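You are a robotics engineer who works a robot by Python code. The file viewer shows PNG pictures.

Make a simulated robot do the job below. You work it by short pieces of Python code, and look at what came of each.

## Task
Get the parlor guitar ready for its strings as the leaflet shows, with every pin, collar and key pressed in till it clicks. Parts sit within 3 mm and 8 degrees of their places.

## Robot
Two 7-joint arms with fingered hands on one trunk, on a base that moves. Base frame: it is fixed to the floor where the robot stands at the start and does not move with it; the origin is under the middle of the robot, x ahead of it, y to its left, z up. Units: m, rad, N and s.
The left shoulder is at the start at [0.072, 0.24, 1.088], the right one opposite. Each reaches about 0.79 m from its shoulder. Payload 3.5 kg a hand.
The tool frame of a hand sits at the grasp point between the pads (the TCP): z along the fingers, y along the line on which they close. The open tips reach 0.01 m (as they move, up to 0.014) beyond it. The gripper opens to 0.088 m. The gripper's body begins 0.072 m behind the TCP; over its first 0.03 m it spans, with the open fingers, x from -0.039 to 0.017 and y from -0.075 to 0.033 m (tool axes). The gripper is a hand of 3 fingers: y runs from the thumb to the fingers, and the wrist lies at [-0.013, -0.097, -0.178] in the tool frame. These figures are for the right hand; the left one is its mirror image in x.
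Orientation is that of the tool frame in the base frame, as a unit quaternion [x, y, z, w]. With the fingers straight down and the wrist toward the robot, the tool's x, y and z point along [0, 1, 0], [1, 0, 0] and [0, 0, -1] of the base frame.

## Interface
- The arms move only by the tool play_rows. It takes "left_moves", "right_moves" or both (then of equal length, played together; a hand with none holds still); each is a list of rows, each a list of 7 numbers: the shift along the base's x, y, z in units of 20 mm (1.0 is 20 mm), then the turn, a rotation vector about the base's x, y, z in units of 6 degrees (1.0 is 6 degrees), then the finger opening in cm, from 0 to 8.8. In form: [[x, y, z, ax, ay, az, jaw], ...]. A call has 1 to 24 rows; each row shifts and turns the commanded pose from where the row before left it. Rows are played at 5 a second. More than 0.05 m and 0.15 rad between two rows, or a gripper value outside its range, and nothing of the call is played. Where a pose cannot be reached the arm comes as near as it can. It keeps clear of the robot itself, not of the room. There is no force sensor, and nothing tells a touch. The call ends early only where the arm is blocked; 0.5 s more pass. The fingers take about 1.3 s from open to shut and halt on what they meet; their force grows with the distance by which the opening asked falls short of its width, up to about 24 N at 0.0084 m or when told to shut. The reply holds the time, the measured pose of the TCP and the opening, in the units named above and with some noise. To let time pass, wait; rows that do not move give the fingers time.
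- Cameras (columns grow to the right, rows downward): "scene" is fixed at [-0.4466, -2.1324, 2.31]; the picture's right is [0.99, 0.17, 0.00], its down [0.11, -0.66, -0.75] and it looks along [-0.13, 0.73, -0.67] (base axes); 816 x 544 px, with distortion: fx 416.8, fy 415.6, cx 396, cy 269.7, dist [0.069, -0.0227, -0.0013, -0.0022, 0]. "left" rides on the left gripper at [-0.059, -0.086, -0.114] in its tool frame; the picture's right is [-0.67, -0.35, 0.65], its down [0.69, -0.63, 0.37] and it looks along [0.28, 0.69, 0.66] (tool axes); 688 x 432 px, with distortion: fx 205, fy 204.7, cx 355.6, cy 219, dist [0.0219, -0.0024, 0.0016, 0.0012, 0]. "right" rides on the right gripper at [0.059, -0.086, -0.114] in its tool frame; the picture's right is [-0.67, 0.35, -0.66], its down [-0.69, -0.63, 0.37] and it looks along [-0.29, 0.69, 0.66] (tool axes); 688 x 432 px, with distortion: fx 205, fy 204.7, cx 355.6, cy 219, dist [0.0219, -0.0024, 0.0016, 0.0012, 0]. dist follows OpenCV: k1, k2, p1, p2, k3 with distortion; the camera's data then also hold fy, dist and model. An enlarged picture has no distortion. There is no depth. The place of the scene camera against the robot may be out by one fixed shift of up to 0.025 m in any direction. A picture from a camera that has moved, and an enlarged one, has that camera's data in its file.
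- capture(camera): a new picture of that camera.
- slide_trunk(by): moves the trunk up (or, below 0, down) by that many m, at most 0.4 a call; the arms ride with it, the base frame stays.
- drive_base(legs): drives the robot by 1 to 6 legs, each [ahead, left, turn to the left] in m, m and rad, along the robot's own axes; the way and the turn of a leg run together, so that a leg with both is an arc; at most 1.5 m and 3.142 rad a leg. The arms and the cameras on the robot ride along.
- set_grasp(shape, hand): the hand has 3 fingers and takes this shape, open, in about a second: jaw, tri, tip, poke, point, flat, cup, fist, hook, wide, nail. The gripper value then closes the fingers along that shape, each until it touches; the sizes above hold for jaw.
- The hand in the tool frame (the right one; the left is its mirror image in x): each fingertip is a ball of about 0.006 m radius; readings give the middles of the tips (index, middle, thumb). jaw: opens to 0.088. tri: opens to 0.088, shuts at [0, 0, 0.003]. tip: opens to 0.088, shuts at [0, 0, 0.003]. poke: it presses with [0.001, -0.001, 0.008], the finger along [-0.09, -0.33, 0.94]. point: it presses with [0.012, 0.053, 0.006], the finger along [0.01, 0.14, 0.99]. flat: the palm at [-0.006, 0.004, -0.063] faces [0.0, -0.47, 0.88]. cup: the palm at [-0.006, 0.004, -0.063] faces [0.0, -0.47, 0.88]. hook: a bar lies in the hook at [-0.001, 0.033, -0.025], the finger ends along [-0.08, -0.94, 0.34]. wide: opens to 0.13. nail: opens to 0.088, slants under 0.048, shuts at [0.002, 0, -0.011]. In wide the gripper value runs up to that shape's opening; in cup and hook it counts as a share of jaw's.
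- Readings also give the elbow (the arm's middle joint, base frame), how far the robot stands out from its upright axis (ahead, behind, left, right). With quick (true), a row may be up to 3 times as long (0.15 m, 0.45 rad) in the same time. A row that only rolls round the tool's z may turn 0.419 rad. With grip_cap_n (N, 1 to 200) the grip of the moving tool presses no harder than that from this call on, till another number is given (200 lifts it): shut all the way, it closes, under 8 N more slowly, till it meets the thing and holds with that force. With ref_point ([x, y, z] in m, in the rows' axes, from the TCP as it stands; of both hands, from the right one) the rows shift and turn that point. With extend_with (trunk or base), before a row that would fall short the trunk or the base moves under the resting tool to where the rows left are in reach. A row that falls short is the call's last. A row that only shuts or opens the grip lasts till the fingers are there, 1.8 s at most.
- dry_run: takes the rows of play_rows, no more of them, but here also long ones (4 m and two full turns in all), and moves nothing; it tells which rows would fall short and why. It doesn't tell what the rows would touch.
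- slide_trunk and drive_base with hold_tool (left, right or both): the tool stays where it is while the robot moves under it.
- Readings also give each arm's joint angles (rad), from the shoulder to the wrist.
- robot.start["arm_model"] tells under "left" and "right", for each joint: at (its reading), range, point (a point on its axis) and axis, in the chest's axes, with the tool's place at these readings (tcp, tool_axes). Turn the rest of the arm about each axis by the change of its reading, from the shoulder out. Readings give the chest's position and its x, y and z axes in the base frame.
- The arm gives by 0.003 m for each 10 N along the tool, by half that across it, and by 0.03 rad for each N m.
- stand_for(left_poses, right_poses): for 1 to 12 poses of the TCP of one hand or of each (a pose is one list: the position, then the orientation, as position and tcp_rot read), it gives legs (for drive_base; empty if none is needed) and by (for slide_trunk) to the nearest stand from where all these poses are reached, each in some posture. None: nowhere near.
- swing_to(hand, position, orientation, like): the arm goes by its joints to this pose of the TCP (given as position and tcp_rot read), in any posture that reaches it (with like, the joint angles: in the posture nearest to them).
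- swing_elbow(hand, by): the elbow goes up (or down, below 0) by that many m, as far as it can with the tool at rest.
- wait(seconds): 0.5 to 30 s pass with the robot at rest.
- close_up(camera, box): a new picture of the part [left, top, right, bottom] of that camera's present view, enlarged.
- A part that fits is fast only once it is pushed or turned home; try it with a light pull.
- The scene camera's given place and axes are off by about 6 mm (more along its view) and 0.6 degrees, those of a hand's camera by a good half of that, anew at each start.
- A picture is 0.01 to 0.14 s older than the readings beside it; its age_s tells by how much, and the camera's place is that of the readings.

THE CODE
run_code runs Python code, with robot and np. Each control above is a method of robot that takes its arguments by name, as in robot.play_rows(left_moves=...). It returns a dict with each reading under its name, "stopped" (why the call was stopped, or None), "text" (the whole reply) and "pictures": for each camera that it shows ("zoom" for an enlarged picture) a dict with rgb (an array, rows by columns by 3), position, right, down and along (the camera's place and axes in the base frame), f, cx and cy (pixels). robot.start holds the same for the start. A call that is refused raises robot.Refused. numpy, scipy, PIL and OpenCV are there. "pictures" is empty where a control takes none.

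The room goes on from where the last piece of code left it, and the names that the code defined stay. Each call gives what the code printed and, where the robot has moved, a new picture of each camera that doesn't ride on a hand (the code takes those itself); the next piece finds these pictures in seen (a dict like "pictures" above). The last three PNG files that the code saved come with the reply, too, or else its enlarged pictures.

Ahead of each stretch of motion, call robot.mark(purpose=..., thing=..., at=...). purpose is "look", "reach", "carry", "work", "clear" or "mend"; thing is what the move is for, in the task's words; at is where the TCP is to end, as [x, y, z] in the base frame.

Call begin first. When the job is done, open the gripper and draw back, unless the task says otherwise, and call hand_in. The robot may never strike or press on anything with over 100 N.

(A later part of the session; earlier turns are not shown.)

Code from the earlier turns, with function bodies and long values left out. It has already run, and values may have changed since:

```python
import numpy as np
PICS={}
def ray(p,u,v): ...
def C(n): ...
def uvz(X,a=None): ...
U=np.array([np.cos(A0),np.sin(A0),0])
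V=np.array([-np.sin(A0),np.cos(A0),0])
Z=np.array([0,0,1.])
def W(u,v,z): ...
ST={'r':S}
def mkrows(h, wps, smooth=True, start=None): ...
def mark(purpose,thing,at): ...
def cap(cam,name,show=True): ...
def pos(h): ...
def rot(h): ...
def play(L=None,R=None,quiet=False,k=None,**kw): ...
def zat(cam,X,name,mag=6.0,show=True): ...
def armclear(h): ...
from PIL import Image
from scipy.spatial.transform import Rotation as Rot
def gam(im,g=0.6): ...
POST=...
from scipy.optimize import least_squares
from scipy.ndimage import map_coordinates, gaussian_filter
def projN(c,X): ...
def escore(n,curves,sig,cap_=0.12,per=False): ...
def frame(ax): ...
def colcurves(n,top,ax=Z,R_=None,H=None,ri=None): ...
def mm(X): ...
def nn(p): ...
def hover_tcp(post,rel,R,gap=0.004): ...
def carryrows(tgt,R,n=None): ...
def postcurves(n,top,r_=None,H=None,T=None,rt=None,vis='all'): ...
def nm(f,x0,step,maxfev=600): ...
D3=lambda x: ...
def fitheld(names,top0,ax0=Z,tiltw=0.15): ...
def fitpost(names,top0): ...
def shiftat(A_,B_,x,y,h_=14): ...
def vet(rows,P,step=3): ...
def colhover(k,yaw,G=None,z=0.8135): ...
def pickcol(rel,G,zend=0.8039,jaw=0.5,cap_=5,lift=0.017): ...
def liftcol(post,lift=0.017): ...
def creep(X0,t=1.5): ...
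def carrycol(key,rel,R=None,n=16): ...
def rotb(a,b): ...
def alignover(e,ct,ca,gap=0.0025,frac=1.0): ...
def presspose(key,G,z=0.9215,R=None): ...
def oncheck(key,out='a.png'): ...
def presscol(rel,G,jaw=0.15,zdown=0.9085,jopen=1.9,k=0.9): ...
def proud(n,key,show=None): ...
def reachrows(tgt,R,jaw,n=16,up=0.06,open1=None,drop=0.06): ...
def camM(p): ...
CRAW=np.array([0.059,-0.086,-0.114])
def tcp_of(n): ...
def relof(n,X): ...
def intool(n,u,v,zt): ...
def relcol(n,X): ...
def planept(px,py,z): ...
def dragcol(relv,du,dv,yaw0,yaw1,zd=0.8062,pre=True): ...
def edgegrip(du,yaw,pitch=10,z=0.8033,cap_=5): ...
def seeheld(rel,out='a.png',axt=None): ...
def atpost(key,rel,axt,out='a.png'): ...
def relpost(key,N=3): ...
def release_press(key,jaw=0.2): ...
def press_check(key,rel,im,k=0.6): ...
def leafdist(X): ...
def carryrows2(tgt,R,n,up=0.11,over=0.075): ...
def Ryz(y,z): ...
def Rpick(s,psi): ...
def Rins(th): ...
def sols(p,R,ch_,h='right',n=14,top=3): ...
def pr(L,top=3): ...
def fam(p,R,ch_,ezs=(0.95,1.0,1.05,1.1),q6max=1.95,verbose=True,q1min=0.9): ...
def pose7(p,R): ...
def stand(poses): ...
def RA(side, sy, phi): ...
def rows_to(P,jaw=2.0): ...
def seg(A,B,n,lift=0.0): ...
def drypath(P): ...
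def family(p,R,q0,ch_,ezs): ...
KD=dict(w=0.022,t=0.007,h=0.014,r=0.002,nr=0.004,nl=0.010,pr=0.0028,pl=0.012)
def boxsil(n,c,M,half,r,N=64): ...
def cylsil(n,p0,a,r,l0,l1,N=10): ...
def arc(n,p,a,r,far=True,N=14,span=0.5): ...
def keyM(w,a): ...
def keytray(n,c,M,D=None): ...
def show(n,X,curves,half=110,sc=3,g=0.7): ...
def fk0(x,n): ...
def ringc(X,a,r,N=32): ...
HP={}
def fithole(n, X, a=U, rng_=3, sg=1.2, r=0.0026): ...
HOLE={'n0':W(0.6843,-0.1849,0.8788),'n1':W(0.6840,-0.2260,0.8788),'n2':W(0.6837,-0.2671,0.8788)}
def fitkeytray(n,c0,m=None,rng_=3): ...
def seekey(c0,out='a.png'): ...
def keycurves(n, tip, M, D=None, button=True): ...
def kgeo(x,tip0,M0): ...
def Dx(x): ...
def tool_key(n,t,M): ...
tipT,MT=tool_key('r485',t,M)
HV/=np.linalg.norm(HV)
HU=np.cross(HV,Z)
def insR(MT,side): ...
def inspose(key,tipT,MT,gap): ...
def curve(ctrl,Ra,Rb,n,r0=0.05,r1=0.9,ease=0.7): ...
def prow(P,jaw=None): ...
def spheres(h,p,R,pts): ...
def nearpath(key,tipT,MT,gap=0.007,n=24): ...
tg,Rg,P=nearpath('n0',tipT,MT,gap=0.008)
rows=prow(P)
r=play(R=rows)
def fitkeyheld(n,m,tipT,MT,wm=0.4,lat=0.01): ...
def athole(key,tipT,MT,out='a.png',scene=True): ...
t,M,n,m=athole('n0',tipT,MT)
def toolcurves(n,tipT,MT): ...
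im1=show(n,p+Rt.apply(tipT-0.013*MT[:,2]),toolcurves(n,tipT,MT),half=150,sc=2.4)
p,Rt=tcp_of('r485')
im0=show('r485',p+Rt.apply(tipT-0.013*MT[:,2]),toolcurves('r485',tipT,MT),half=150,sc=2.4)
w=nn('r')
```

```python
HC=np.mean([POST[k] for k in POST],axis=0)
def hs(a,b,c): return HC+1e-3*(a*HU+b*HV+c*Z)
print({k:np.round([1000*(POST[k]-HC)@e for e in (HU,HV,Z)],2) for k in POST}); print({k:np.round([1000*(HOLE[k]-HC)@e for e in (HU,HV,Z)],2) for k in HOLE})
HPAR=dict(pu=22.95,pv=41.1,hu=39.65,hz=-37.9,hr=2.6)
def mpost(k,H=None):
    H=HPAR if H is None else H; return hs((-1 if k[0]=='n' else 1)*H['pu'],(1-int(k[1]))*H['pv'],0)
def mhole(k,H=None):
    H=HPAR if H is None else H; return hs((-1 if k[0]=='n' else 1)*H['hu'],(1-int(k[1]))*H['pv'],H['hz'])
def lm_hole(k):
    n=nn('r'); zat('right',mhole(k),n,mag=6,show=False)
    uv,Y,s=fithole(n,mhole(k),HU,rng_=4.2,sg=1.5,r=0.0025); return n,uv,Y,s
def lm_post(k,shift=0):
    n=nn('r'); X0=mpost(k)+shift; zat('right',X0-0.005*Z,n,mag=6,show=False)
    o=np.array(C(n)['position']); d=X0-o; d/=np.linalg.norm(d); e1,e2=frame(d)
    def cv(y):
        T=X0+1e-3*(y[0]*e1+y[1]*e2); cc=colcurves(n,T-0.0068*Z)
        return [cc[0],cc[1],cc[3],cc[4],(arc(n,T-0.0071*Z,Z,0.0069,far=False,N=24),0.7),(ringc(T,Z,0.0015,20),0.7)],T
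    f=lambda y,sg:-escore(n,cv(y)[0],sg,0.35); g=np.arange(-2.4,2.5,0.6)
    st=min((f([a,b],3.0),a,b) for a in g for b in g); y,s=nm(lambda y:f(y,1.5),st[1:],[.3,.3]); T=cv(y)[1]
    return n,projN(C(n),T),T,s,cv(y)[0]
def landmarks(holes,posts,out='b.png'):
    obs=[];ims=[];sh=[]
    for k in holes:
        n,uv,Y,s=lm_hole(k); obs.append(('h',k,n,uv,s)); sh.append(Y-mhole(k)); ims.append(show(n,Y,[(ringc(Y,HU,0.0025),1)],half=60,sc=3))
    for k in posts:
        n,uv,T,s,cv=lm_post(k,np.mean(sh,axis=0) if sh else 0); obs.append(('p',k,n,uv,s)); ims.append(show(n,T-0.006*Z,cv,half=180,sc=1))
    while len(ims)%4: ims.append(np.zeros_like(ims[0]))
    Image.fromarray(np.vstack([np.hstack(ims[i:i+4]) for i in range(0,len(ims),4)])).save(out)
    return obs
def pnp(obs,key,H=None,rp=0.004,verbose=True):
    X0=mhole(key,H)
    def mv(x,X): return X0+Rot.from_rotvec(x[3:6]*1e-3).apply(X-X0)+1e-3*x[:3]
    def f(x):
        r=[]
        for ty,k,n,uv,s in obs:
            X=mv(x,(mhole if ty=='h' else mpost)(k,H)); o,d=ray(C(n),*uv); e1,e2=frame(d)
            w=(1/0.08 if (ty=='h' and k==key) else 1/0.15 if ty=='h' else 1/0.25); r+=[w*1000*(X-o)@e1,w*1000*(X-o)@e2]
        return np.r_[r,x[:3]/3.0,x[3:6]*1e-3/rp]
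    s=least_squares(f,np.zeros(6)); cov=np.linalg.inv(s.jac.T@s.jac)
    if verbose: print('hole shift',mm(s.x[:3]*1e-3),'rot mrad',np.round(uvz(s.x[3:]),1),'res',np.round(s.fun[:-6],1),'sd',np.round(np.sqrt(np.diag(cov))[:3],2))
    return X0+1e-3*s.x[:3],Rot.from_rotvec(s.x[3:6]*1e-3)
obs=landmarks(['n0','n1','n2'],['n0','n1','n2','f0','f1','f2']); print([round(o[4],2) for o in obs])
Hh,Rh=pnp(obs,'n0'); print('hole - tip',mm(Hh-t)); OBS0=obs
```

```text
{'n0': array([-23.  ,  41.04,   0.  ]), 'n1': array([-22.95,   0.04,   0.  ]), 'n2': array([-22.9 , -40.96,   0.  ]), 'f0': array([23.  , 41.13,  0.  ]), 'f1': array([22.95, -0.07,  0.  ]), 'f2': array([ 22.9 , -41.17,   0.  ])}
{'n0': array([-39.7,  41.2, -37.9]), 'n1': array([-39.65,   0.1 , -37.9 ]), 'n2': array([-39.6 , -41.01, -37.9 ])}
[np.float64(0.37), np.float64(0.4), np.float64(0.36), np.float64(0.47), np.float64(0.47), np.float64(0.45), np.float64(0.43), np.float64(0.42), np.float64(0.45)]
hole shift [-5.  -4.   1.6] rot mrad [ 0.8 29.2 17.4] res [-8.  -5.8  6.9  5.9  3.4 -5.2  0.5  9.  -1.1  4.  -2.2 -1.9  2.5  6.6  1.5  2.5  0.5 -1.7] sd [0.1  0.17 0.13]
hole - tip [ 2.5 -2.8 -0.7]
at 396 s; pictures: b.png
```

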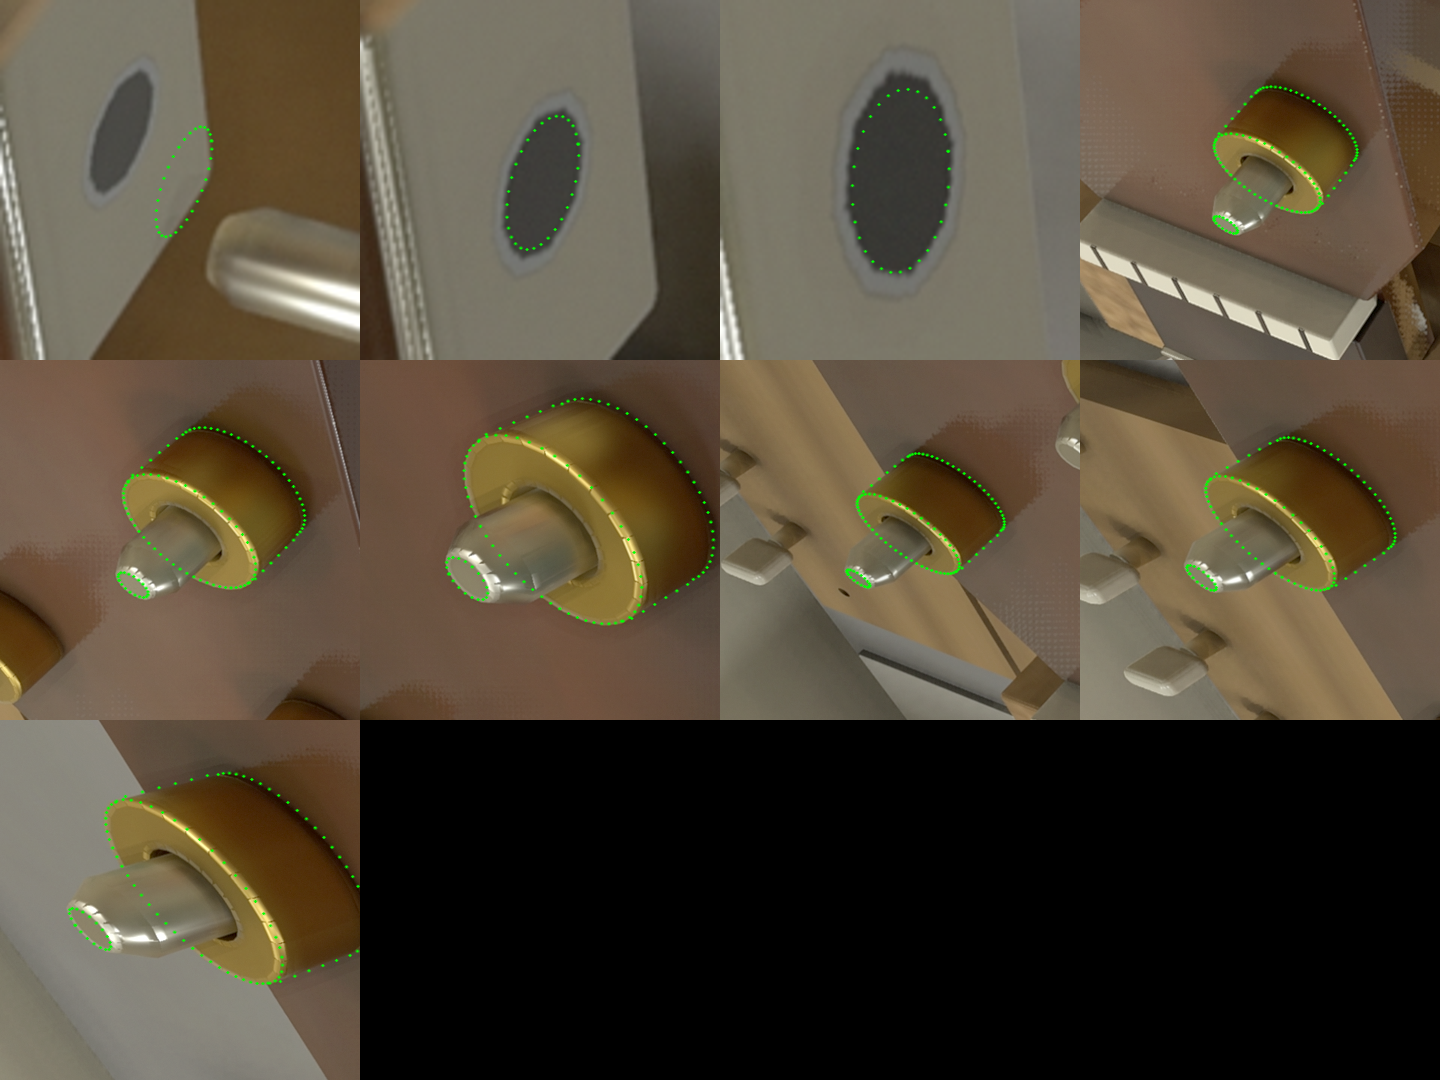

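```python
from scipy.ndimage import gaussian_filter
def fithole(n,X,a=None,rng_=4.0,sg=0.8,r=0.00265,mask=None):
    a=HU if a is None else a
    G=gaussian_filter(np.log(PICS[n]['rgb'].astype(float).mean(2)+8),sg); c=C(n)
    o=np.array(c['position']); d=X-o; d/=np.linalg.norm(d); e1,e2=frame(d)
    def smp(Y,rr): 
        p=projN(c,ringc(Y,a,rr,33)[:-1]); return map_coordinates(G,[p[:,1],p[:,0]],order=1,mode='nearest')
    def f(y,dr):
        Y=X+1e-3*(y[0]*e1+y[1]*e2); v=np.tanh((smp(Y,r+dr)-smp(Y,r-dr))/0.5)
        return -(v.mean() if mask is None else v[mask(Y)].mean())
    g=np.arange(-rng_,rng_+.01,0.35); st=min((f([i,j],0.0009),i,j) for i in g for j in g)
    y,s=nm(lambda y:f(y,0.0006),st[1:],[.2,.2]); y,s=nm(lambda y:f(y,0.0003),y,[.08,.08])
    Y=X+1e-3*(y[0]*e1+y[1]*e2); return projN(c,Y),Y,s
def lm_hole(k):
    n=nn('r'); zat('right',mhole(k),n,mag=6,show=False)
    uv,Y,s=fithole(n,mhole(k)); return n,uv,Y,s
obs=landmarks(['n0','n1','n2'],['n0','n1','n2','f0','f1','f2']); print([round(o[4],2) for o in obs])
Hh,Rh=pnp(obs,'n0'); print('hole - tip',mm(Hh-t)); OBS0=obs
# free the hole offsets as well, with the view from above
obsA=[]
for k,(n_,m_) in HP.items():
    uv,Y,s=fithole(n_,mhole(k)); obsA.append(('h',k,n_,uv,s))
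for hu in (39.2,39.65,40.1):
  for hz in (-38.4,-37.9,-37.4):
    H=dict(HPAR,hu=hu,hz=hz); print(hu,hz,end=' '); Hh_,_=pnp(obs,'n0',H); print('      hole - tip',mm(Hh_-t))
```

```text
[np.float64(0.75), np.float64(0.87), np.float64(0.93), np.float64(0.47), np.float64(0.47), np.float64(0.47), np.float64(0.43), np.float64(0.42), np.float64(0.46)]
hole shift [-1.3 -2.4 -0.8] rot mrad [-2.4  2.9 -1.9] res [-1.   0.1 -0.5 -0.1 -0.3 -1.1  1.1  1.7  0.5  1.3  0.8  0.2  0.9  0.7  0.6 -0.   0.1 -1.1] sd [0.11 0.17 0.13]
hole - tip [ 6.2 -1.1 -3.1]
39.2 -38.4 hole shift [-1.6 -2.3 -0.4] rot mrad [-0.2  7.6 -1.9] res [-1.3 -0.5 -0.4 -0.5  0.2 -1.4  0.3  2.8  0.   2.   0.6  0.6  0.8  1.2  0.7  0.3  0.6 -0.9] sd [0.1  0.17 0.13]
      hole - tip [ 6.3 -1.1 -3.2]
39.2 -37.9 hole shift [-1.8 -2.6 -0.6] rot mrad [-3.5  5.2 -3.2] res [-1.6  0.2 -0.8 -0.2 -0.4 -1.8  1.4  2.7  0.8  2.1  1.1  0.4  1.3  1.   0.9  0.   0.3 -1.5] sd [0.1  0.17 0.13]
      hole - tip [ 6.1 -1.4 -2.9]
39.2 -37.4 hole shift [-2.  -3.  -0.8] rot mrad [-6.8  2.8 -4.5] res [-1.8  0.8 -1.1  0.1 -0.9 -2.3  2.6  2.6  1.6  2.1  1.5  0.2  1.9  0.8  1.  -0.2  0.1 -2. ] sd [0.1  0.17 0.13]
      hole - tip [ 6.  -1.7 -2.5]
39.65 -38.4 hole shift [-1.1 -2.  -0.6] rot mrad [ 0.9  5.3 -0.6] res [-0.7 -0.5 -0.2 -0.4  0.3 -0.7 -0.1  1.8 -0.3  1.3  0.3  0.4  0.4  0.8  0.4  0.2  0.4 -0.5] sd [0.1  0.17 0.13]
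      hole - tip [ 6.4 -0.8 -3.4]
39.65 -37.9 hole shift [-1.3 -2.4 -0.8] rot mrad [-2.4  2.9 -1.9] res [-1.   0.1 -0.5 -0.1 -0.3 -1.1  1.1  1.7  0.5  1.3  0.8  0.2  0.9  0.7  0.6 -0.   0.1 -1.1] sd [0.11 0.17 0.13]
      hole - tip [ 6.2 -1.1 -3.1]
39.65 -37.4 hole shift [-1.5 -2.7 -1. ] rot mrad [-5.6  0.5 -3.2] res [-1.3  0.8 -0.9  0.2 -0.8 -1.6  2.2  1.6  1.3  1.3  1.3  0.   1.5  0.5  0.7 -0.3 -0.1 -1.6] sd [0.11 0.17 0.13]
      hole - tip [ 6.1 -1.5 -2.8]
40.1 -38.4 hole shift [-0.6 -1.8 -0.8] rot mrad [2.1 3.1 0.7] res [-0.2 -0.6  0.  -0.2  0.4  0.1 -0.4  0.8 -0.7  0.5  0.1  0.2 -0.   0.5  0.1  0.1  0.2 -0.1] sd [0.11 0.17 0.13]
      hole - tip [ 6.5 -0.5 -3.6]
40.1 -37.9 hole shift [-0.7 -2.1 -1. ] rot mrad [-1.2  0.7 -0.6] res [-0.4  0.1 -0.3  0.1 -0.2 -0.4  0.7  0.7  0.1  0.5  0.5  0.   0.5  0.3  0.3 -0.1 -0.1 -0.6] sd [0.11 0.17 0.13]
      hole - tip [ 6.3 -0.9 -3.3]
40.1 -37.4 hole shift [-0.9 -2.4 -1.2] rot mrad [-4.4 -1.8 -1.9] res [-0.7  0.8 -0.7  0.4 -0.7 -0.8  1.8  0.7  0.9  0.5  1.  -0.2  1.1  0.1  0.4 -0.4 -0.3 -1.2] sd [0.11 0.17 0.13]
      hole - tip [ 6.2 -1.2 -3. ]
at 396 s; pictures: b.png
```

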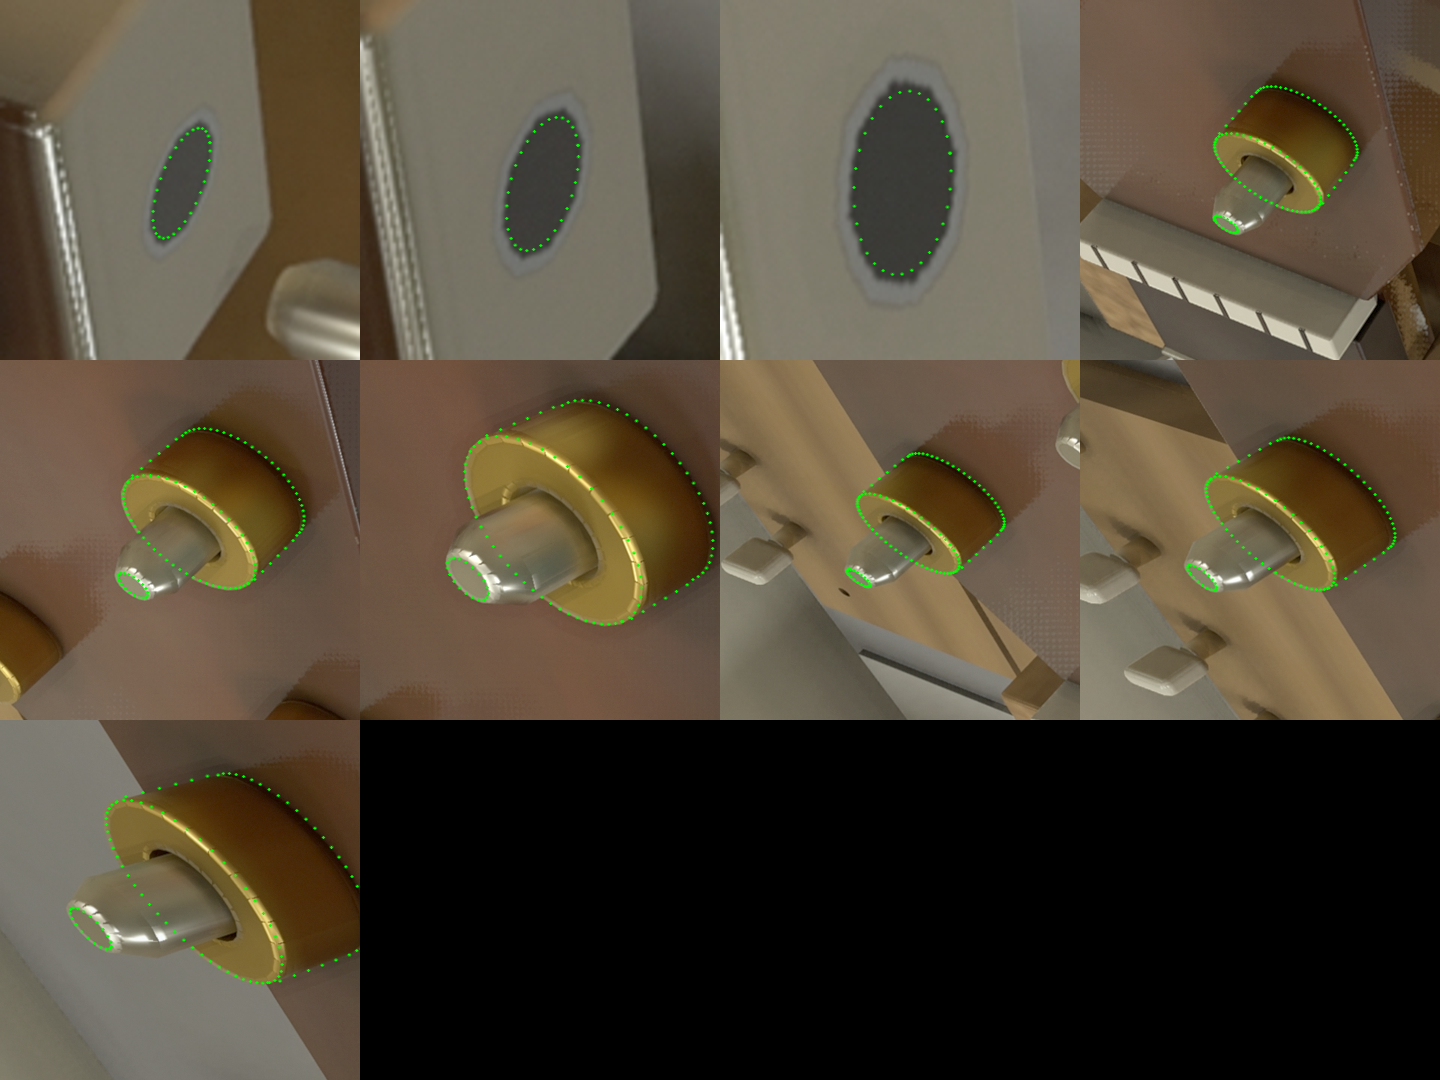

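```python
HPAR.update(hu=40.2,hz=-38.2)
for k in ('n0','n1','n2','f0','f1','f2'): HOLE[k]=mhole(k)
def aim(key,tipT,MT,holes=None,posts=None,out='a.png'):
    side=1 if key[0]=='n' else -1
    X=HOLE[key]-side*0.010*HU
    n=nn('r'); zat('right',X,n,mag=6,show=False)
    t,M,s,x=fitkeyheld(n,None,tipT,MT)
    holes=[key[0]+str(i) for i in range(3)] if holes is None else holes
    obs=landmarks(holes,posts or ['n1','n2','f1','f2'],out='/tmp/lm.png'); Hh,Rh=pnp(obs,key,verbose=True)
    e=Hh-t; print('key axis',np.round(uvz(M[:,2]),3),'wide',np.round(uvz(M[:,0]),3),'score',round(s,2),'tool',np.round(relof(n,t)*1000,1),'lm',[round(float(o[4]),2) for o in obs]); print('HOLE - TIP',mm(e))
    im=show(n,X,keycurves(n,t,M)+[(ringc(Hh,HU,0.0027),1)],half=160,sc=2.25)
    lm=np.array(Image.open('/tmp/lm.png').resize((720,360*((len(obs)+3)//4)//2))); lm=np.vstack([lm,np.zeros((720-lm.shape[0],720,3),np.uint8)])
    Image.fromarray(np.hstack([im,lm])).save(out)
    return dict(n=n,t=t,M=M,H=Hh,Rh=Rh,key=key,side=side,tipT=tool_key(n,t,M)[0],MT=tool_key(n,t,M)[1])
def aimdelta(A,gap,rotfrac=1.0):
    p,Rt=tcp_of(A['n']); Rn=insR(A['MT'],A['side']); dR=Rot.from_rotvec((Rn*Rt.inv()).as_rotvec()*rotfrac); Rn=dR*Rt
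    return A['H']-A['side']*gap*HU-Rn.apply(A['tipT'])-p,dR
A=aim('n0',tipT,MT)
d,dR=aimdelta(A,0.002); print(mm(d),np.round(np.degrees(uvz(dR.as_rotvec())),1))
play(R=mkrows('right',[dict(d=d,R=dR*rot('right'),n=2)],smooth=False),k=0.0)
A=aim('n0',A['tipT'],A['MT'])
```

```text
hole shift [-0.5 -1.8 -1. ] rot mrad [1.3 1.  0.7] res [ 0.  -0.2 -0.1 -0.   0.1  0.1 -0.5  0.3  0.2  0.1 -0.1  0.2 -0.  -0.2] sd [0.11 0.18 0.14]
key axis [ 0.998 -0.018  0.061] wide [0.018 1.    0.008] score 1.07 tool [19.5 -4.  19.7] lm [0.75, 0.87, 0.93, 0.46, 0.46, 0.43, 0.46]
HOLE - TIP [ 6.4 -0.7 -3.5]
[ 4.3 -1.  -1.8] [-0.4  3.5  0.6]
right meas [ 652.  -187.6  872.2] est [ 652.9 -187.6  874.5] drot [-0.52  0.22 -0.05] open 0.0 elbow [ 0.266 -0.208  0.986] q [2.244, 2.512, -1.908, 1.794, -1.122, 1.503, -1.681] t 396.5
hole shift [-1.4  0.2 -0.9] rot mrad [-3.8  0.7  1.8] res [-0.3  0.2 -0.2 -0.1  0.1 -0.4  0.2  0.3  0.5 -0.   0.1  0.2  0.2 -0.1] sd [0.1  0.18 0.14]
key axis [ 1.    -0.004 -0.009] wide [0.004 1.    0.002] score 1.03 tool [19.4 -4.1 19.9] lm [0.64, 0.81, 0.89, 0.48, 0.48, 0.41, 0.44]
HOLE - TIP [2.5 0.7 0.9]
at 397 s; pictures: scene, lm.png, a.png
```

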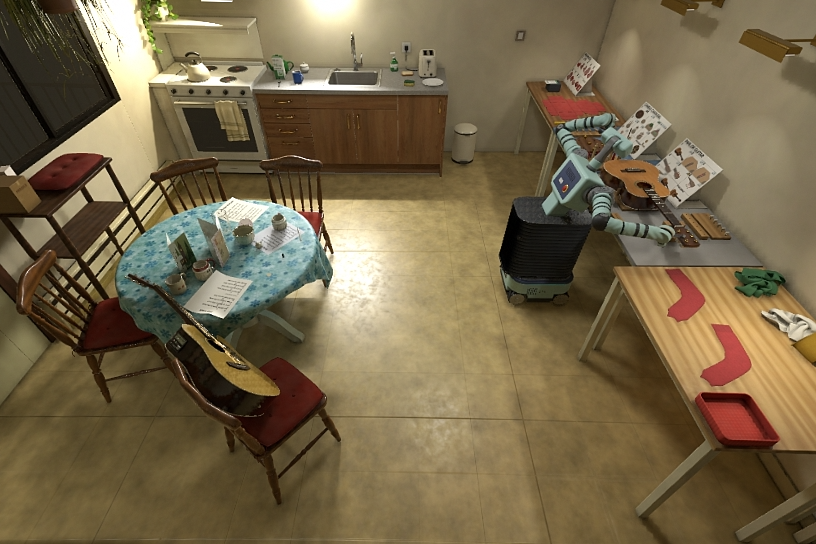

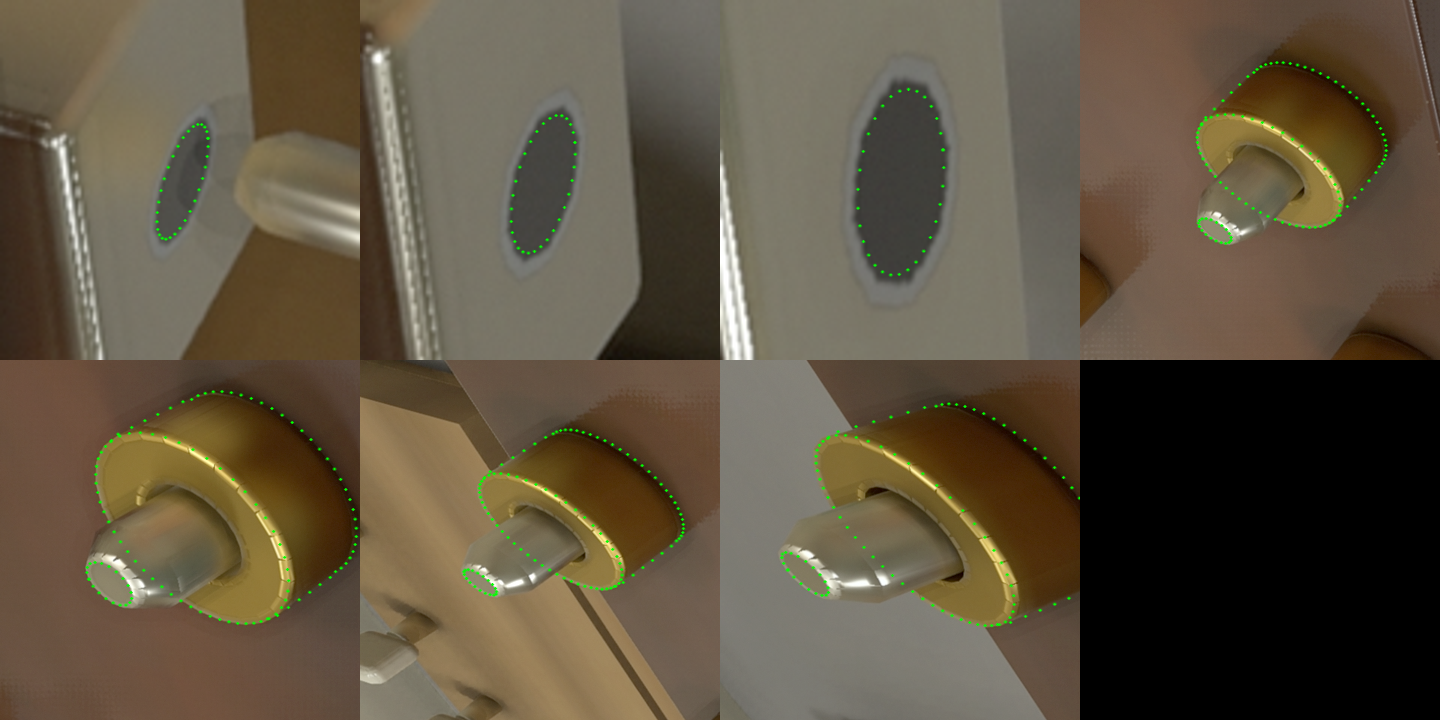

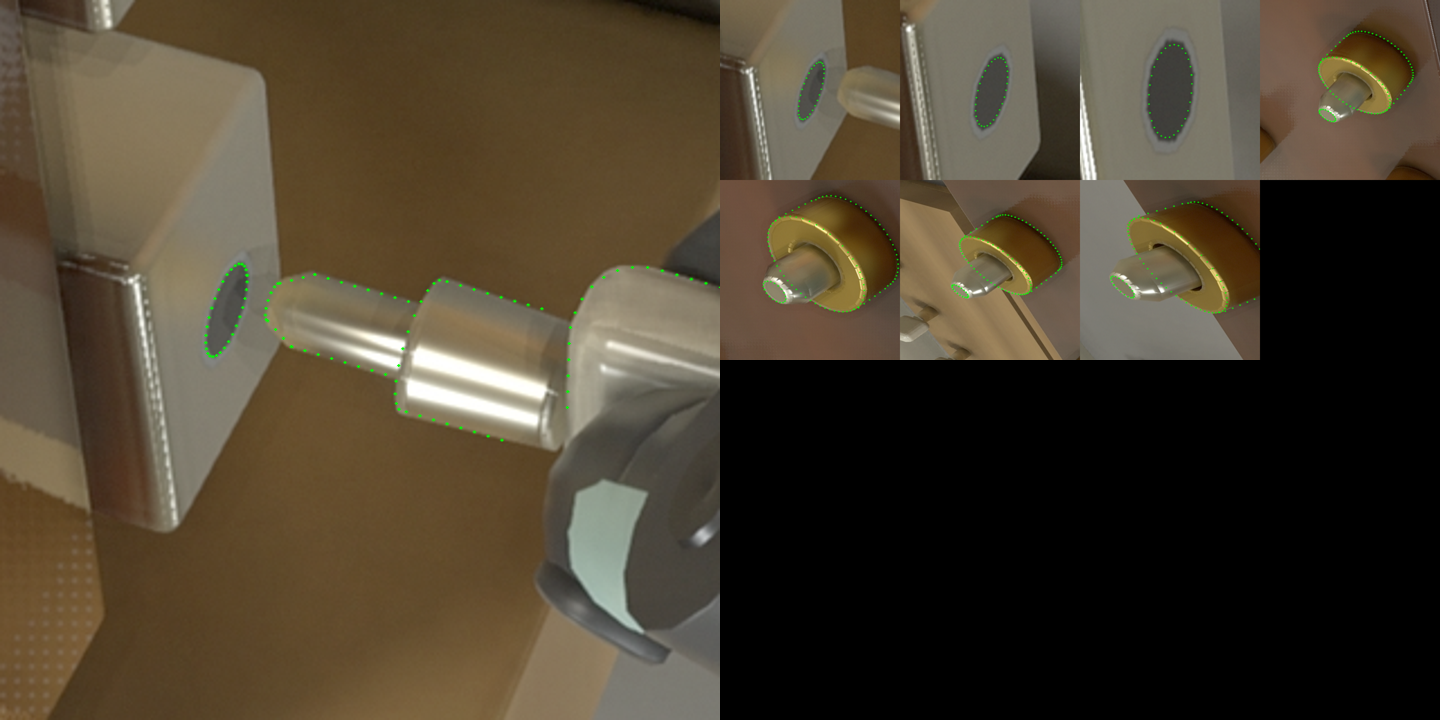

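```python
e=A['H']-A['t']; lat=e-(e@HU)*HU
mark('work','key',pos('right')+e+0.009*HU)
play(R=mkrows('right',[dict(d=1.1*lat+0.001*HU,n=1),dict(d=0.0055*HU,n=3)],smooth=False),k=0.0)
A=aim('n0',A['tipT'],A['MT'],holes=['n1','n2'],posts=['n0','n1','n2','f0','f1','f2'])
```

```text
right meas [ 657.5 -187.7  875.8] est [ 659.4 -186.9  875.5] drot [-0.15  0.23  0.09] open 0.0 elbow [ 0.269 -0.21   0.988] q [2.248, 2.492, -1.913, 1.785, -1.114, 1.494, -1.67] t 397.7
hole shift [ 1.  -0.5 -1.7] rot mrad [-1.3  0.1  1.6] res [-0.5  0.2  0.2 -0.2 -0.1 -0.   0.   0.2  0.3  0.2  0.1  0.1  0.   0.2  0.1 -0.5] sd [0.18 0.21 0.2 ]
key axis [ 1.    -0.025  0.009] wide [ 0.025  1.    -0.007] score 1.01 tool [18.9 -4.  19.4] lm [0.79, 0.88, 0.48, 0.48, 0.43, 0.43, 0.4, 0.41]
HOLE - TIP [-0.3 -0.7 -0.4]
at 398 s; pictures: scene, lm.png, a.png
```

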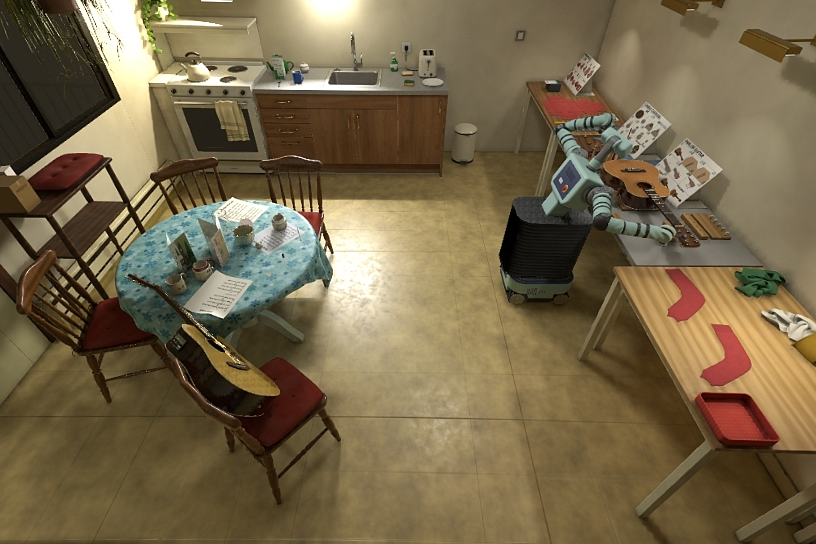

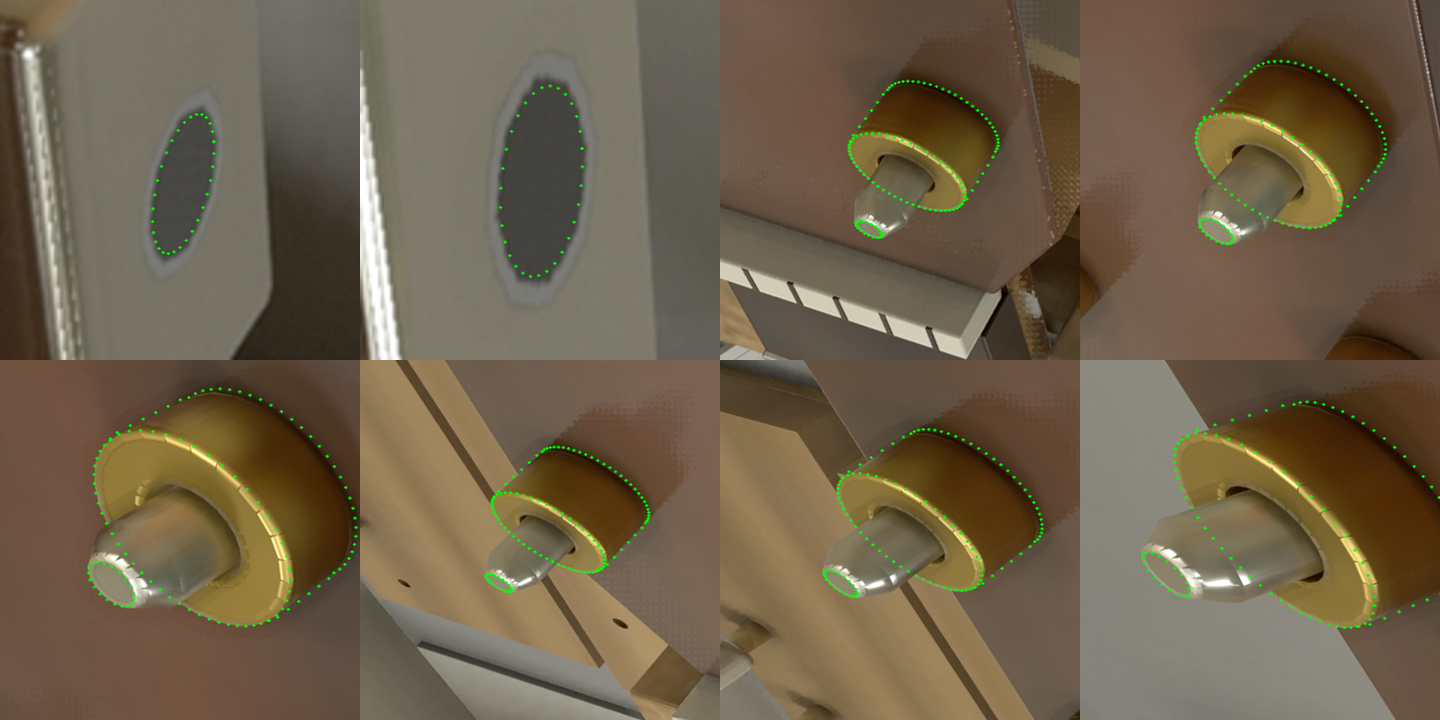

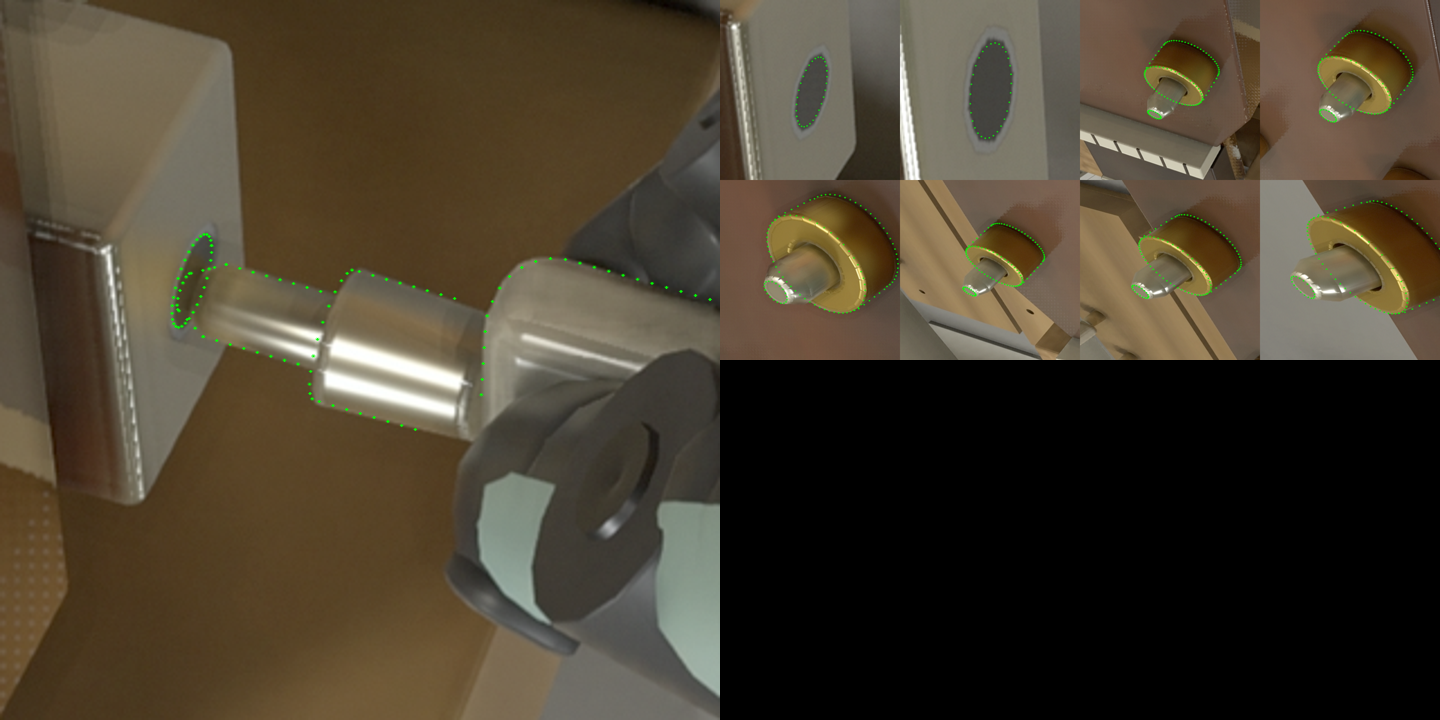

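```python
n=A['n']
Image.fromarray(np.hstack([show(n,A['H'],[],half=45,sc=8,g=0.8),show(n,A['H'],keycurves(n,A['t'],A['M'])+[(ringc(A['H'],HU,0.0027),1),(np.array([A['H']]*2),1)],half=45,sc=8,g=0.8)])).save('a.png')
print(ST['r']['right_fingertips'])
```

```text
[[0.0008, 0.0056, 0.0036], [-0.0072, -0.0028, -0.0496], [-0.001, -0.01, 0.0018]]
at 398 s; pictures: a.png
```

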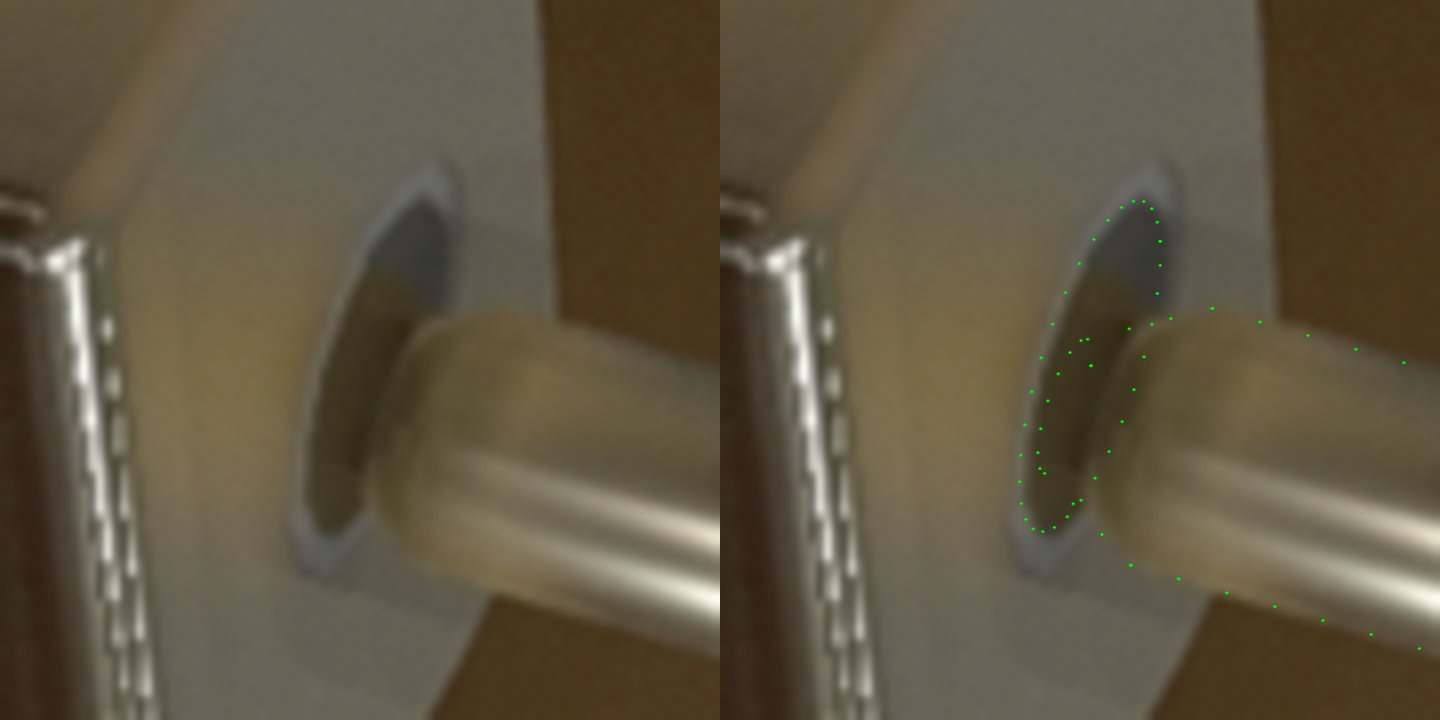

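```python
mark('mend','key',pos('right')-0.004*HU)
play(R=mkrows('right',[dict(d=-0.0045*HU,n=2),dict(d=-0.0021*HV+0.0006*Z,n=1)],smooth=False),k=0.0)
A=aim('n0',A['tipT'],A['MT'],holes=['n1','n2'],posts=['n0','n1','n2','f0','f1','f2'],out='/tmp/x.png')
def tipview(A,out='a.png',half=45,sc=8):
    n=A['n']; Image.fromarray(np.hstack([show(n,A['H'],[],half=half,sc=sc,g=0.8),show(n,A['H'],keycurves(n,A['t'],A['M'])+[(ringc(A['H'],HU,0.0027),1),(np.array([A['H']]*2),1)],half=half,sc=sc,g=0.8)])).save(out)
tipview(A)
```

```text
right meas [ 653.8 -190.6  876.1] est [ 654.9 -189.   876.1] drot [-0.23  0.08 -0.06] open 0.0 elbow [ 0.266 -0.207  0.989] q [2.241, 2.505, -1.902, 1.789, -1.114, 1.503, -1.679] t 398.6
hole shift [ 1.2 -2.  -0.7] rot mrad [-1.5  0.2  2.7] res [-0.5 -0.   0.2  0.  -0.1  0.3 -0.   0.2  0.4  0.2  0.1 -0.1 -0.  -0.   0.1 -0.4] sd [0.18 0.21 0.2 ]
key axis [ 1.    -0.007 -0.008] wide [0.007 1.    0.01 ] score 1.04 tool [19.4 -4.  19.9] lm [0.8, 0.89, 0.49, 0.48, 0.48, 0.44, 0.42, 0.45]
HOLE - TIP [ 1.8 -0.3 -0.6]
at 399 s; pictures: scene, lm.png, x.png, a.png
```

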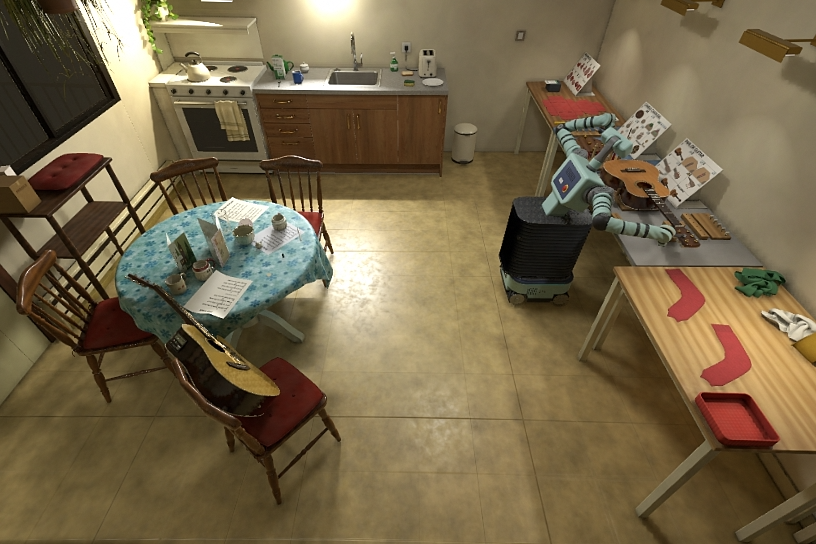

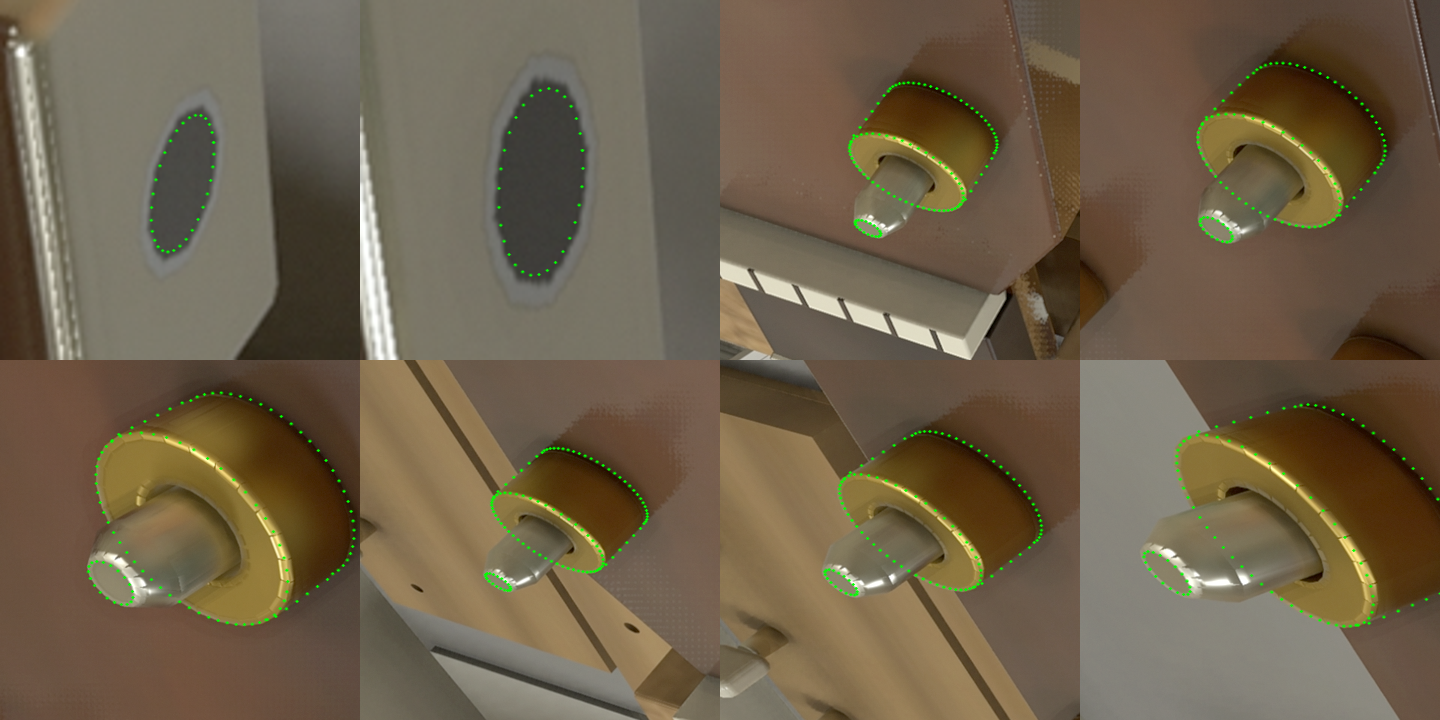

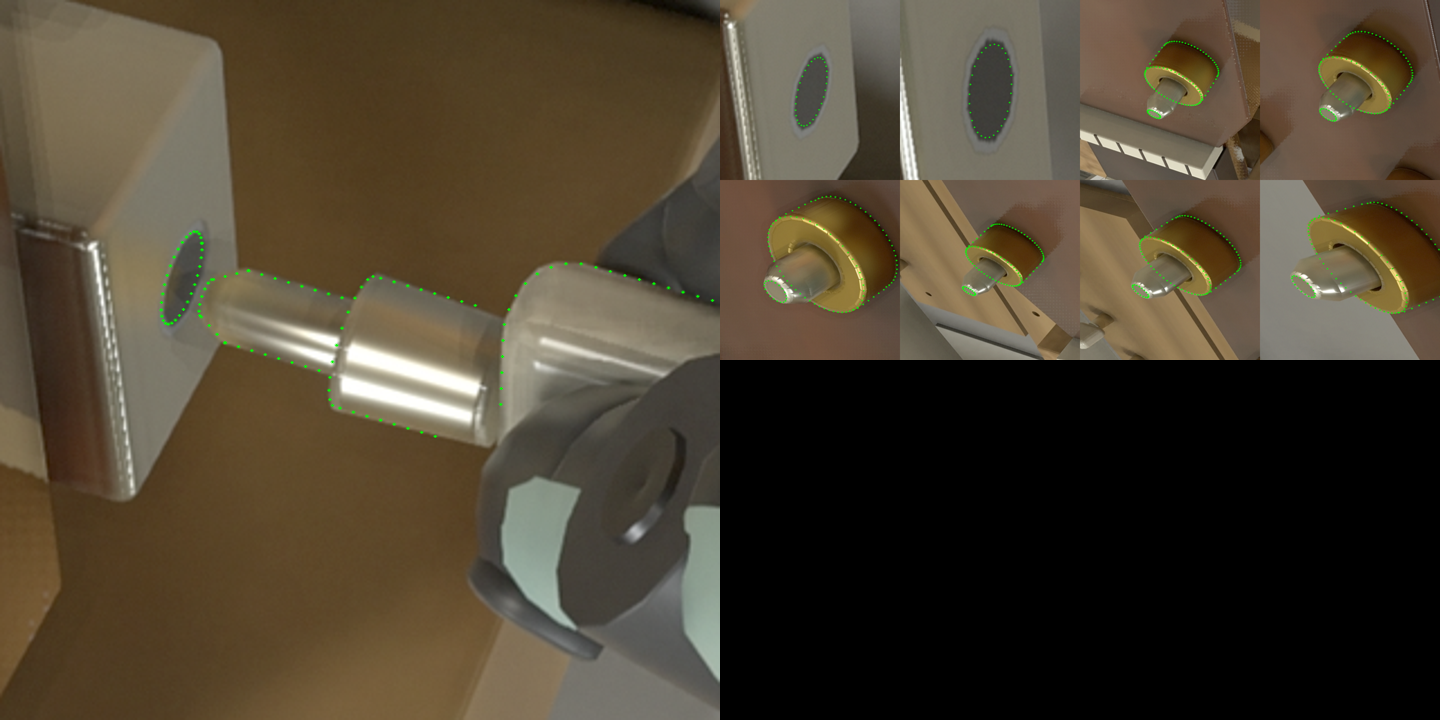

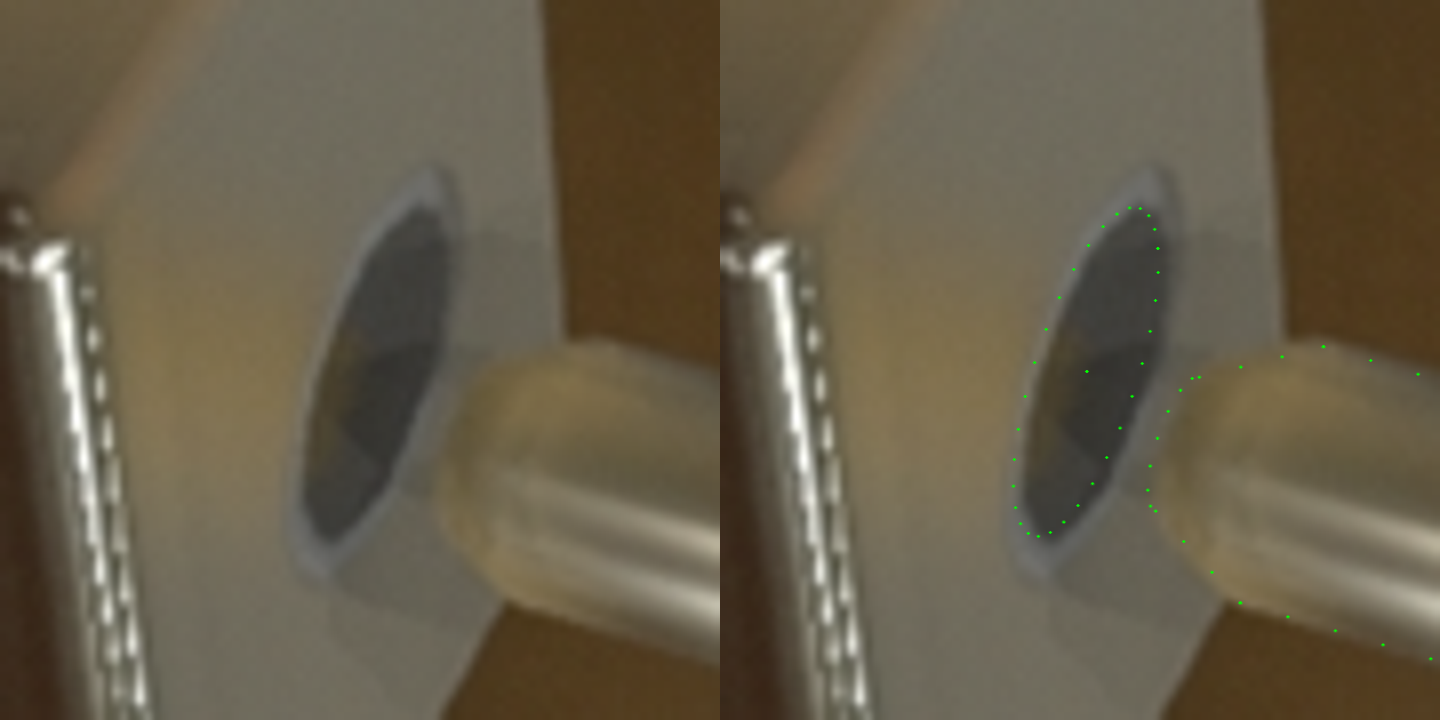

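```python
def pushray(tipT,dist):
    d=tipT-CRAW; return tipT+dist*d/np.linalg.norm(d)
tipT=pushray(A['tipT'],0.0025); MT=A['MT']
for k in KD: KD[k]*=1.016
print(np.round(tipT*1000,1),np.round((tipT-(KD['pl']+KD['nl']+KD['h']/2)*MT[:,2])*1000,1))
mark('work','key',pos('right')+0.011*HU)
play(R=mkrows('right',[dict(d=0.001*HU-0.0006*HV+0.0003*Z,n=1),dict(d=0.002*HU,n=1)],smooth=False),k=0.0)
A=aim('n0',tipT,MT,holes=['n1','n2'],posts=['n0','n1','n2','f0','f1','f2'],out='/tmp/x.png'); tipview(A)
import os
for f_ in ('/tmp/x.png','/tmp/lm.png'):
    if os.path.exists(f_): os.remove(f_)
```

```text
[18.8 -2.7 22. ] [-0.9 -0.9  5.3]
right meas [ 656.9 -189.4  877.2] est [ 657.9 -189.6  876.4] drot [-0.2   0.15 -0.14] open 0.0 elbow [ 0.269 -0.211  0.988] q [2.241, 2.492, -1.904, 1.778, -1.11, 1.501, -1.679] t 399.8
hole shift [ 0.7  0.2 -2. ] rot mrad [-1.6 -0.5  1.3] res [-0.4  0.2  0.1 -0.2 -0.2 -0.1 -0.   0.2  0.3  0.1  0.2  0.3  0.2  0.1  0.  -0.6] sd [0.18 0.21 0.2 ]
key axis [ 0.999  0.019 -0.036] wide [-0.018  1.     0.018] score 0.93 tool [18.3 -2.1 22.6] lm [0.78, 0.88, 0.48, 0.48, 0.43, 0.44, 0.42, 0.41]
HOLE - TIP [-1.8 -1.2  0.6]
at 400 s; pictures: scene, a.png
```

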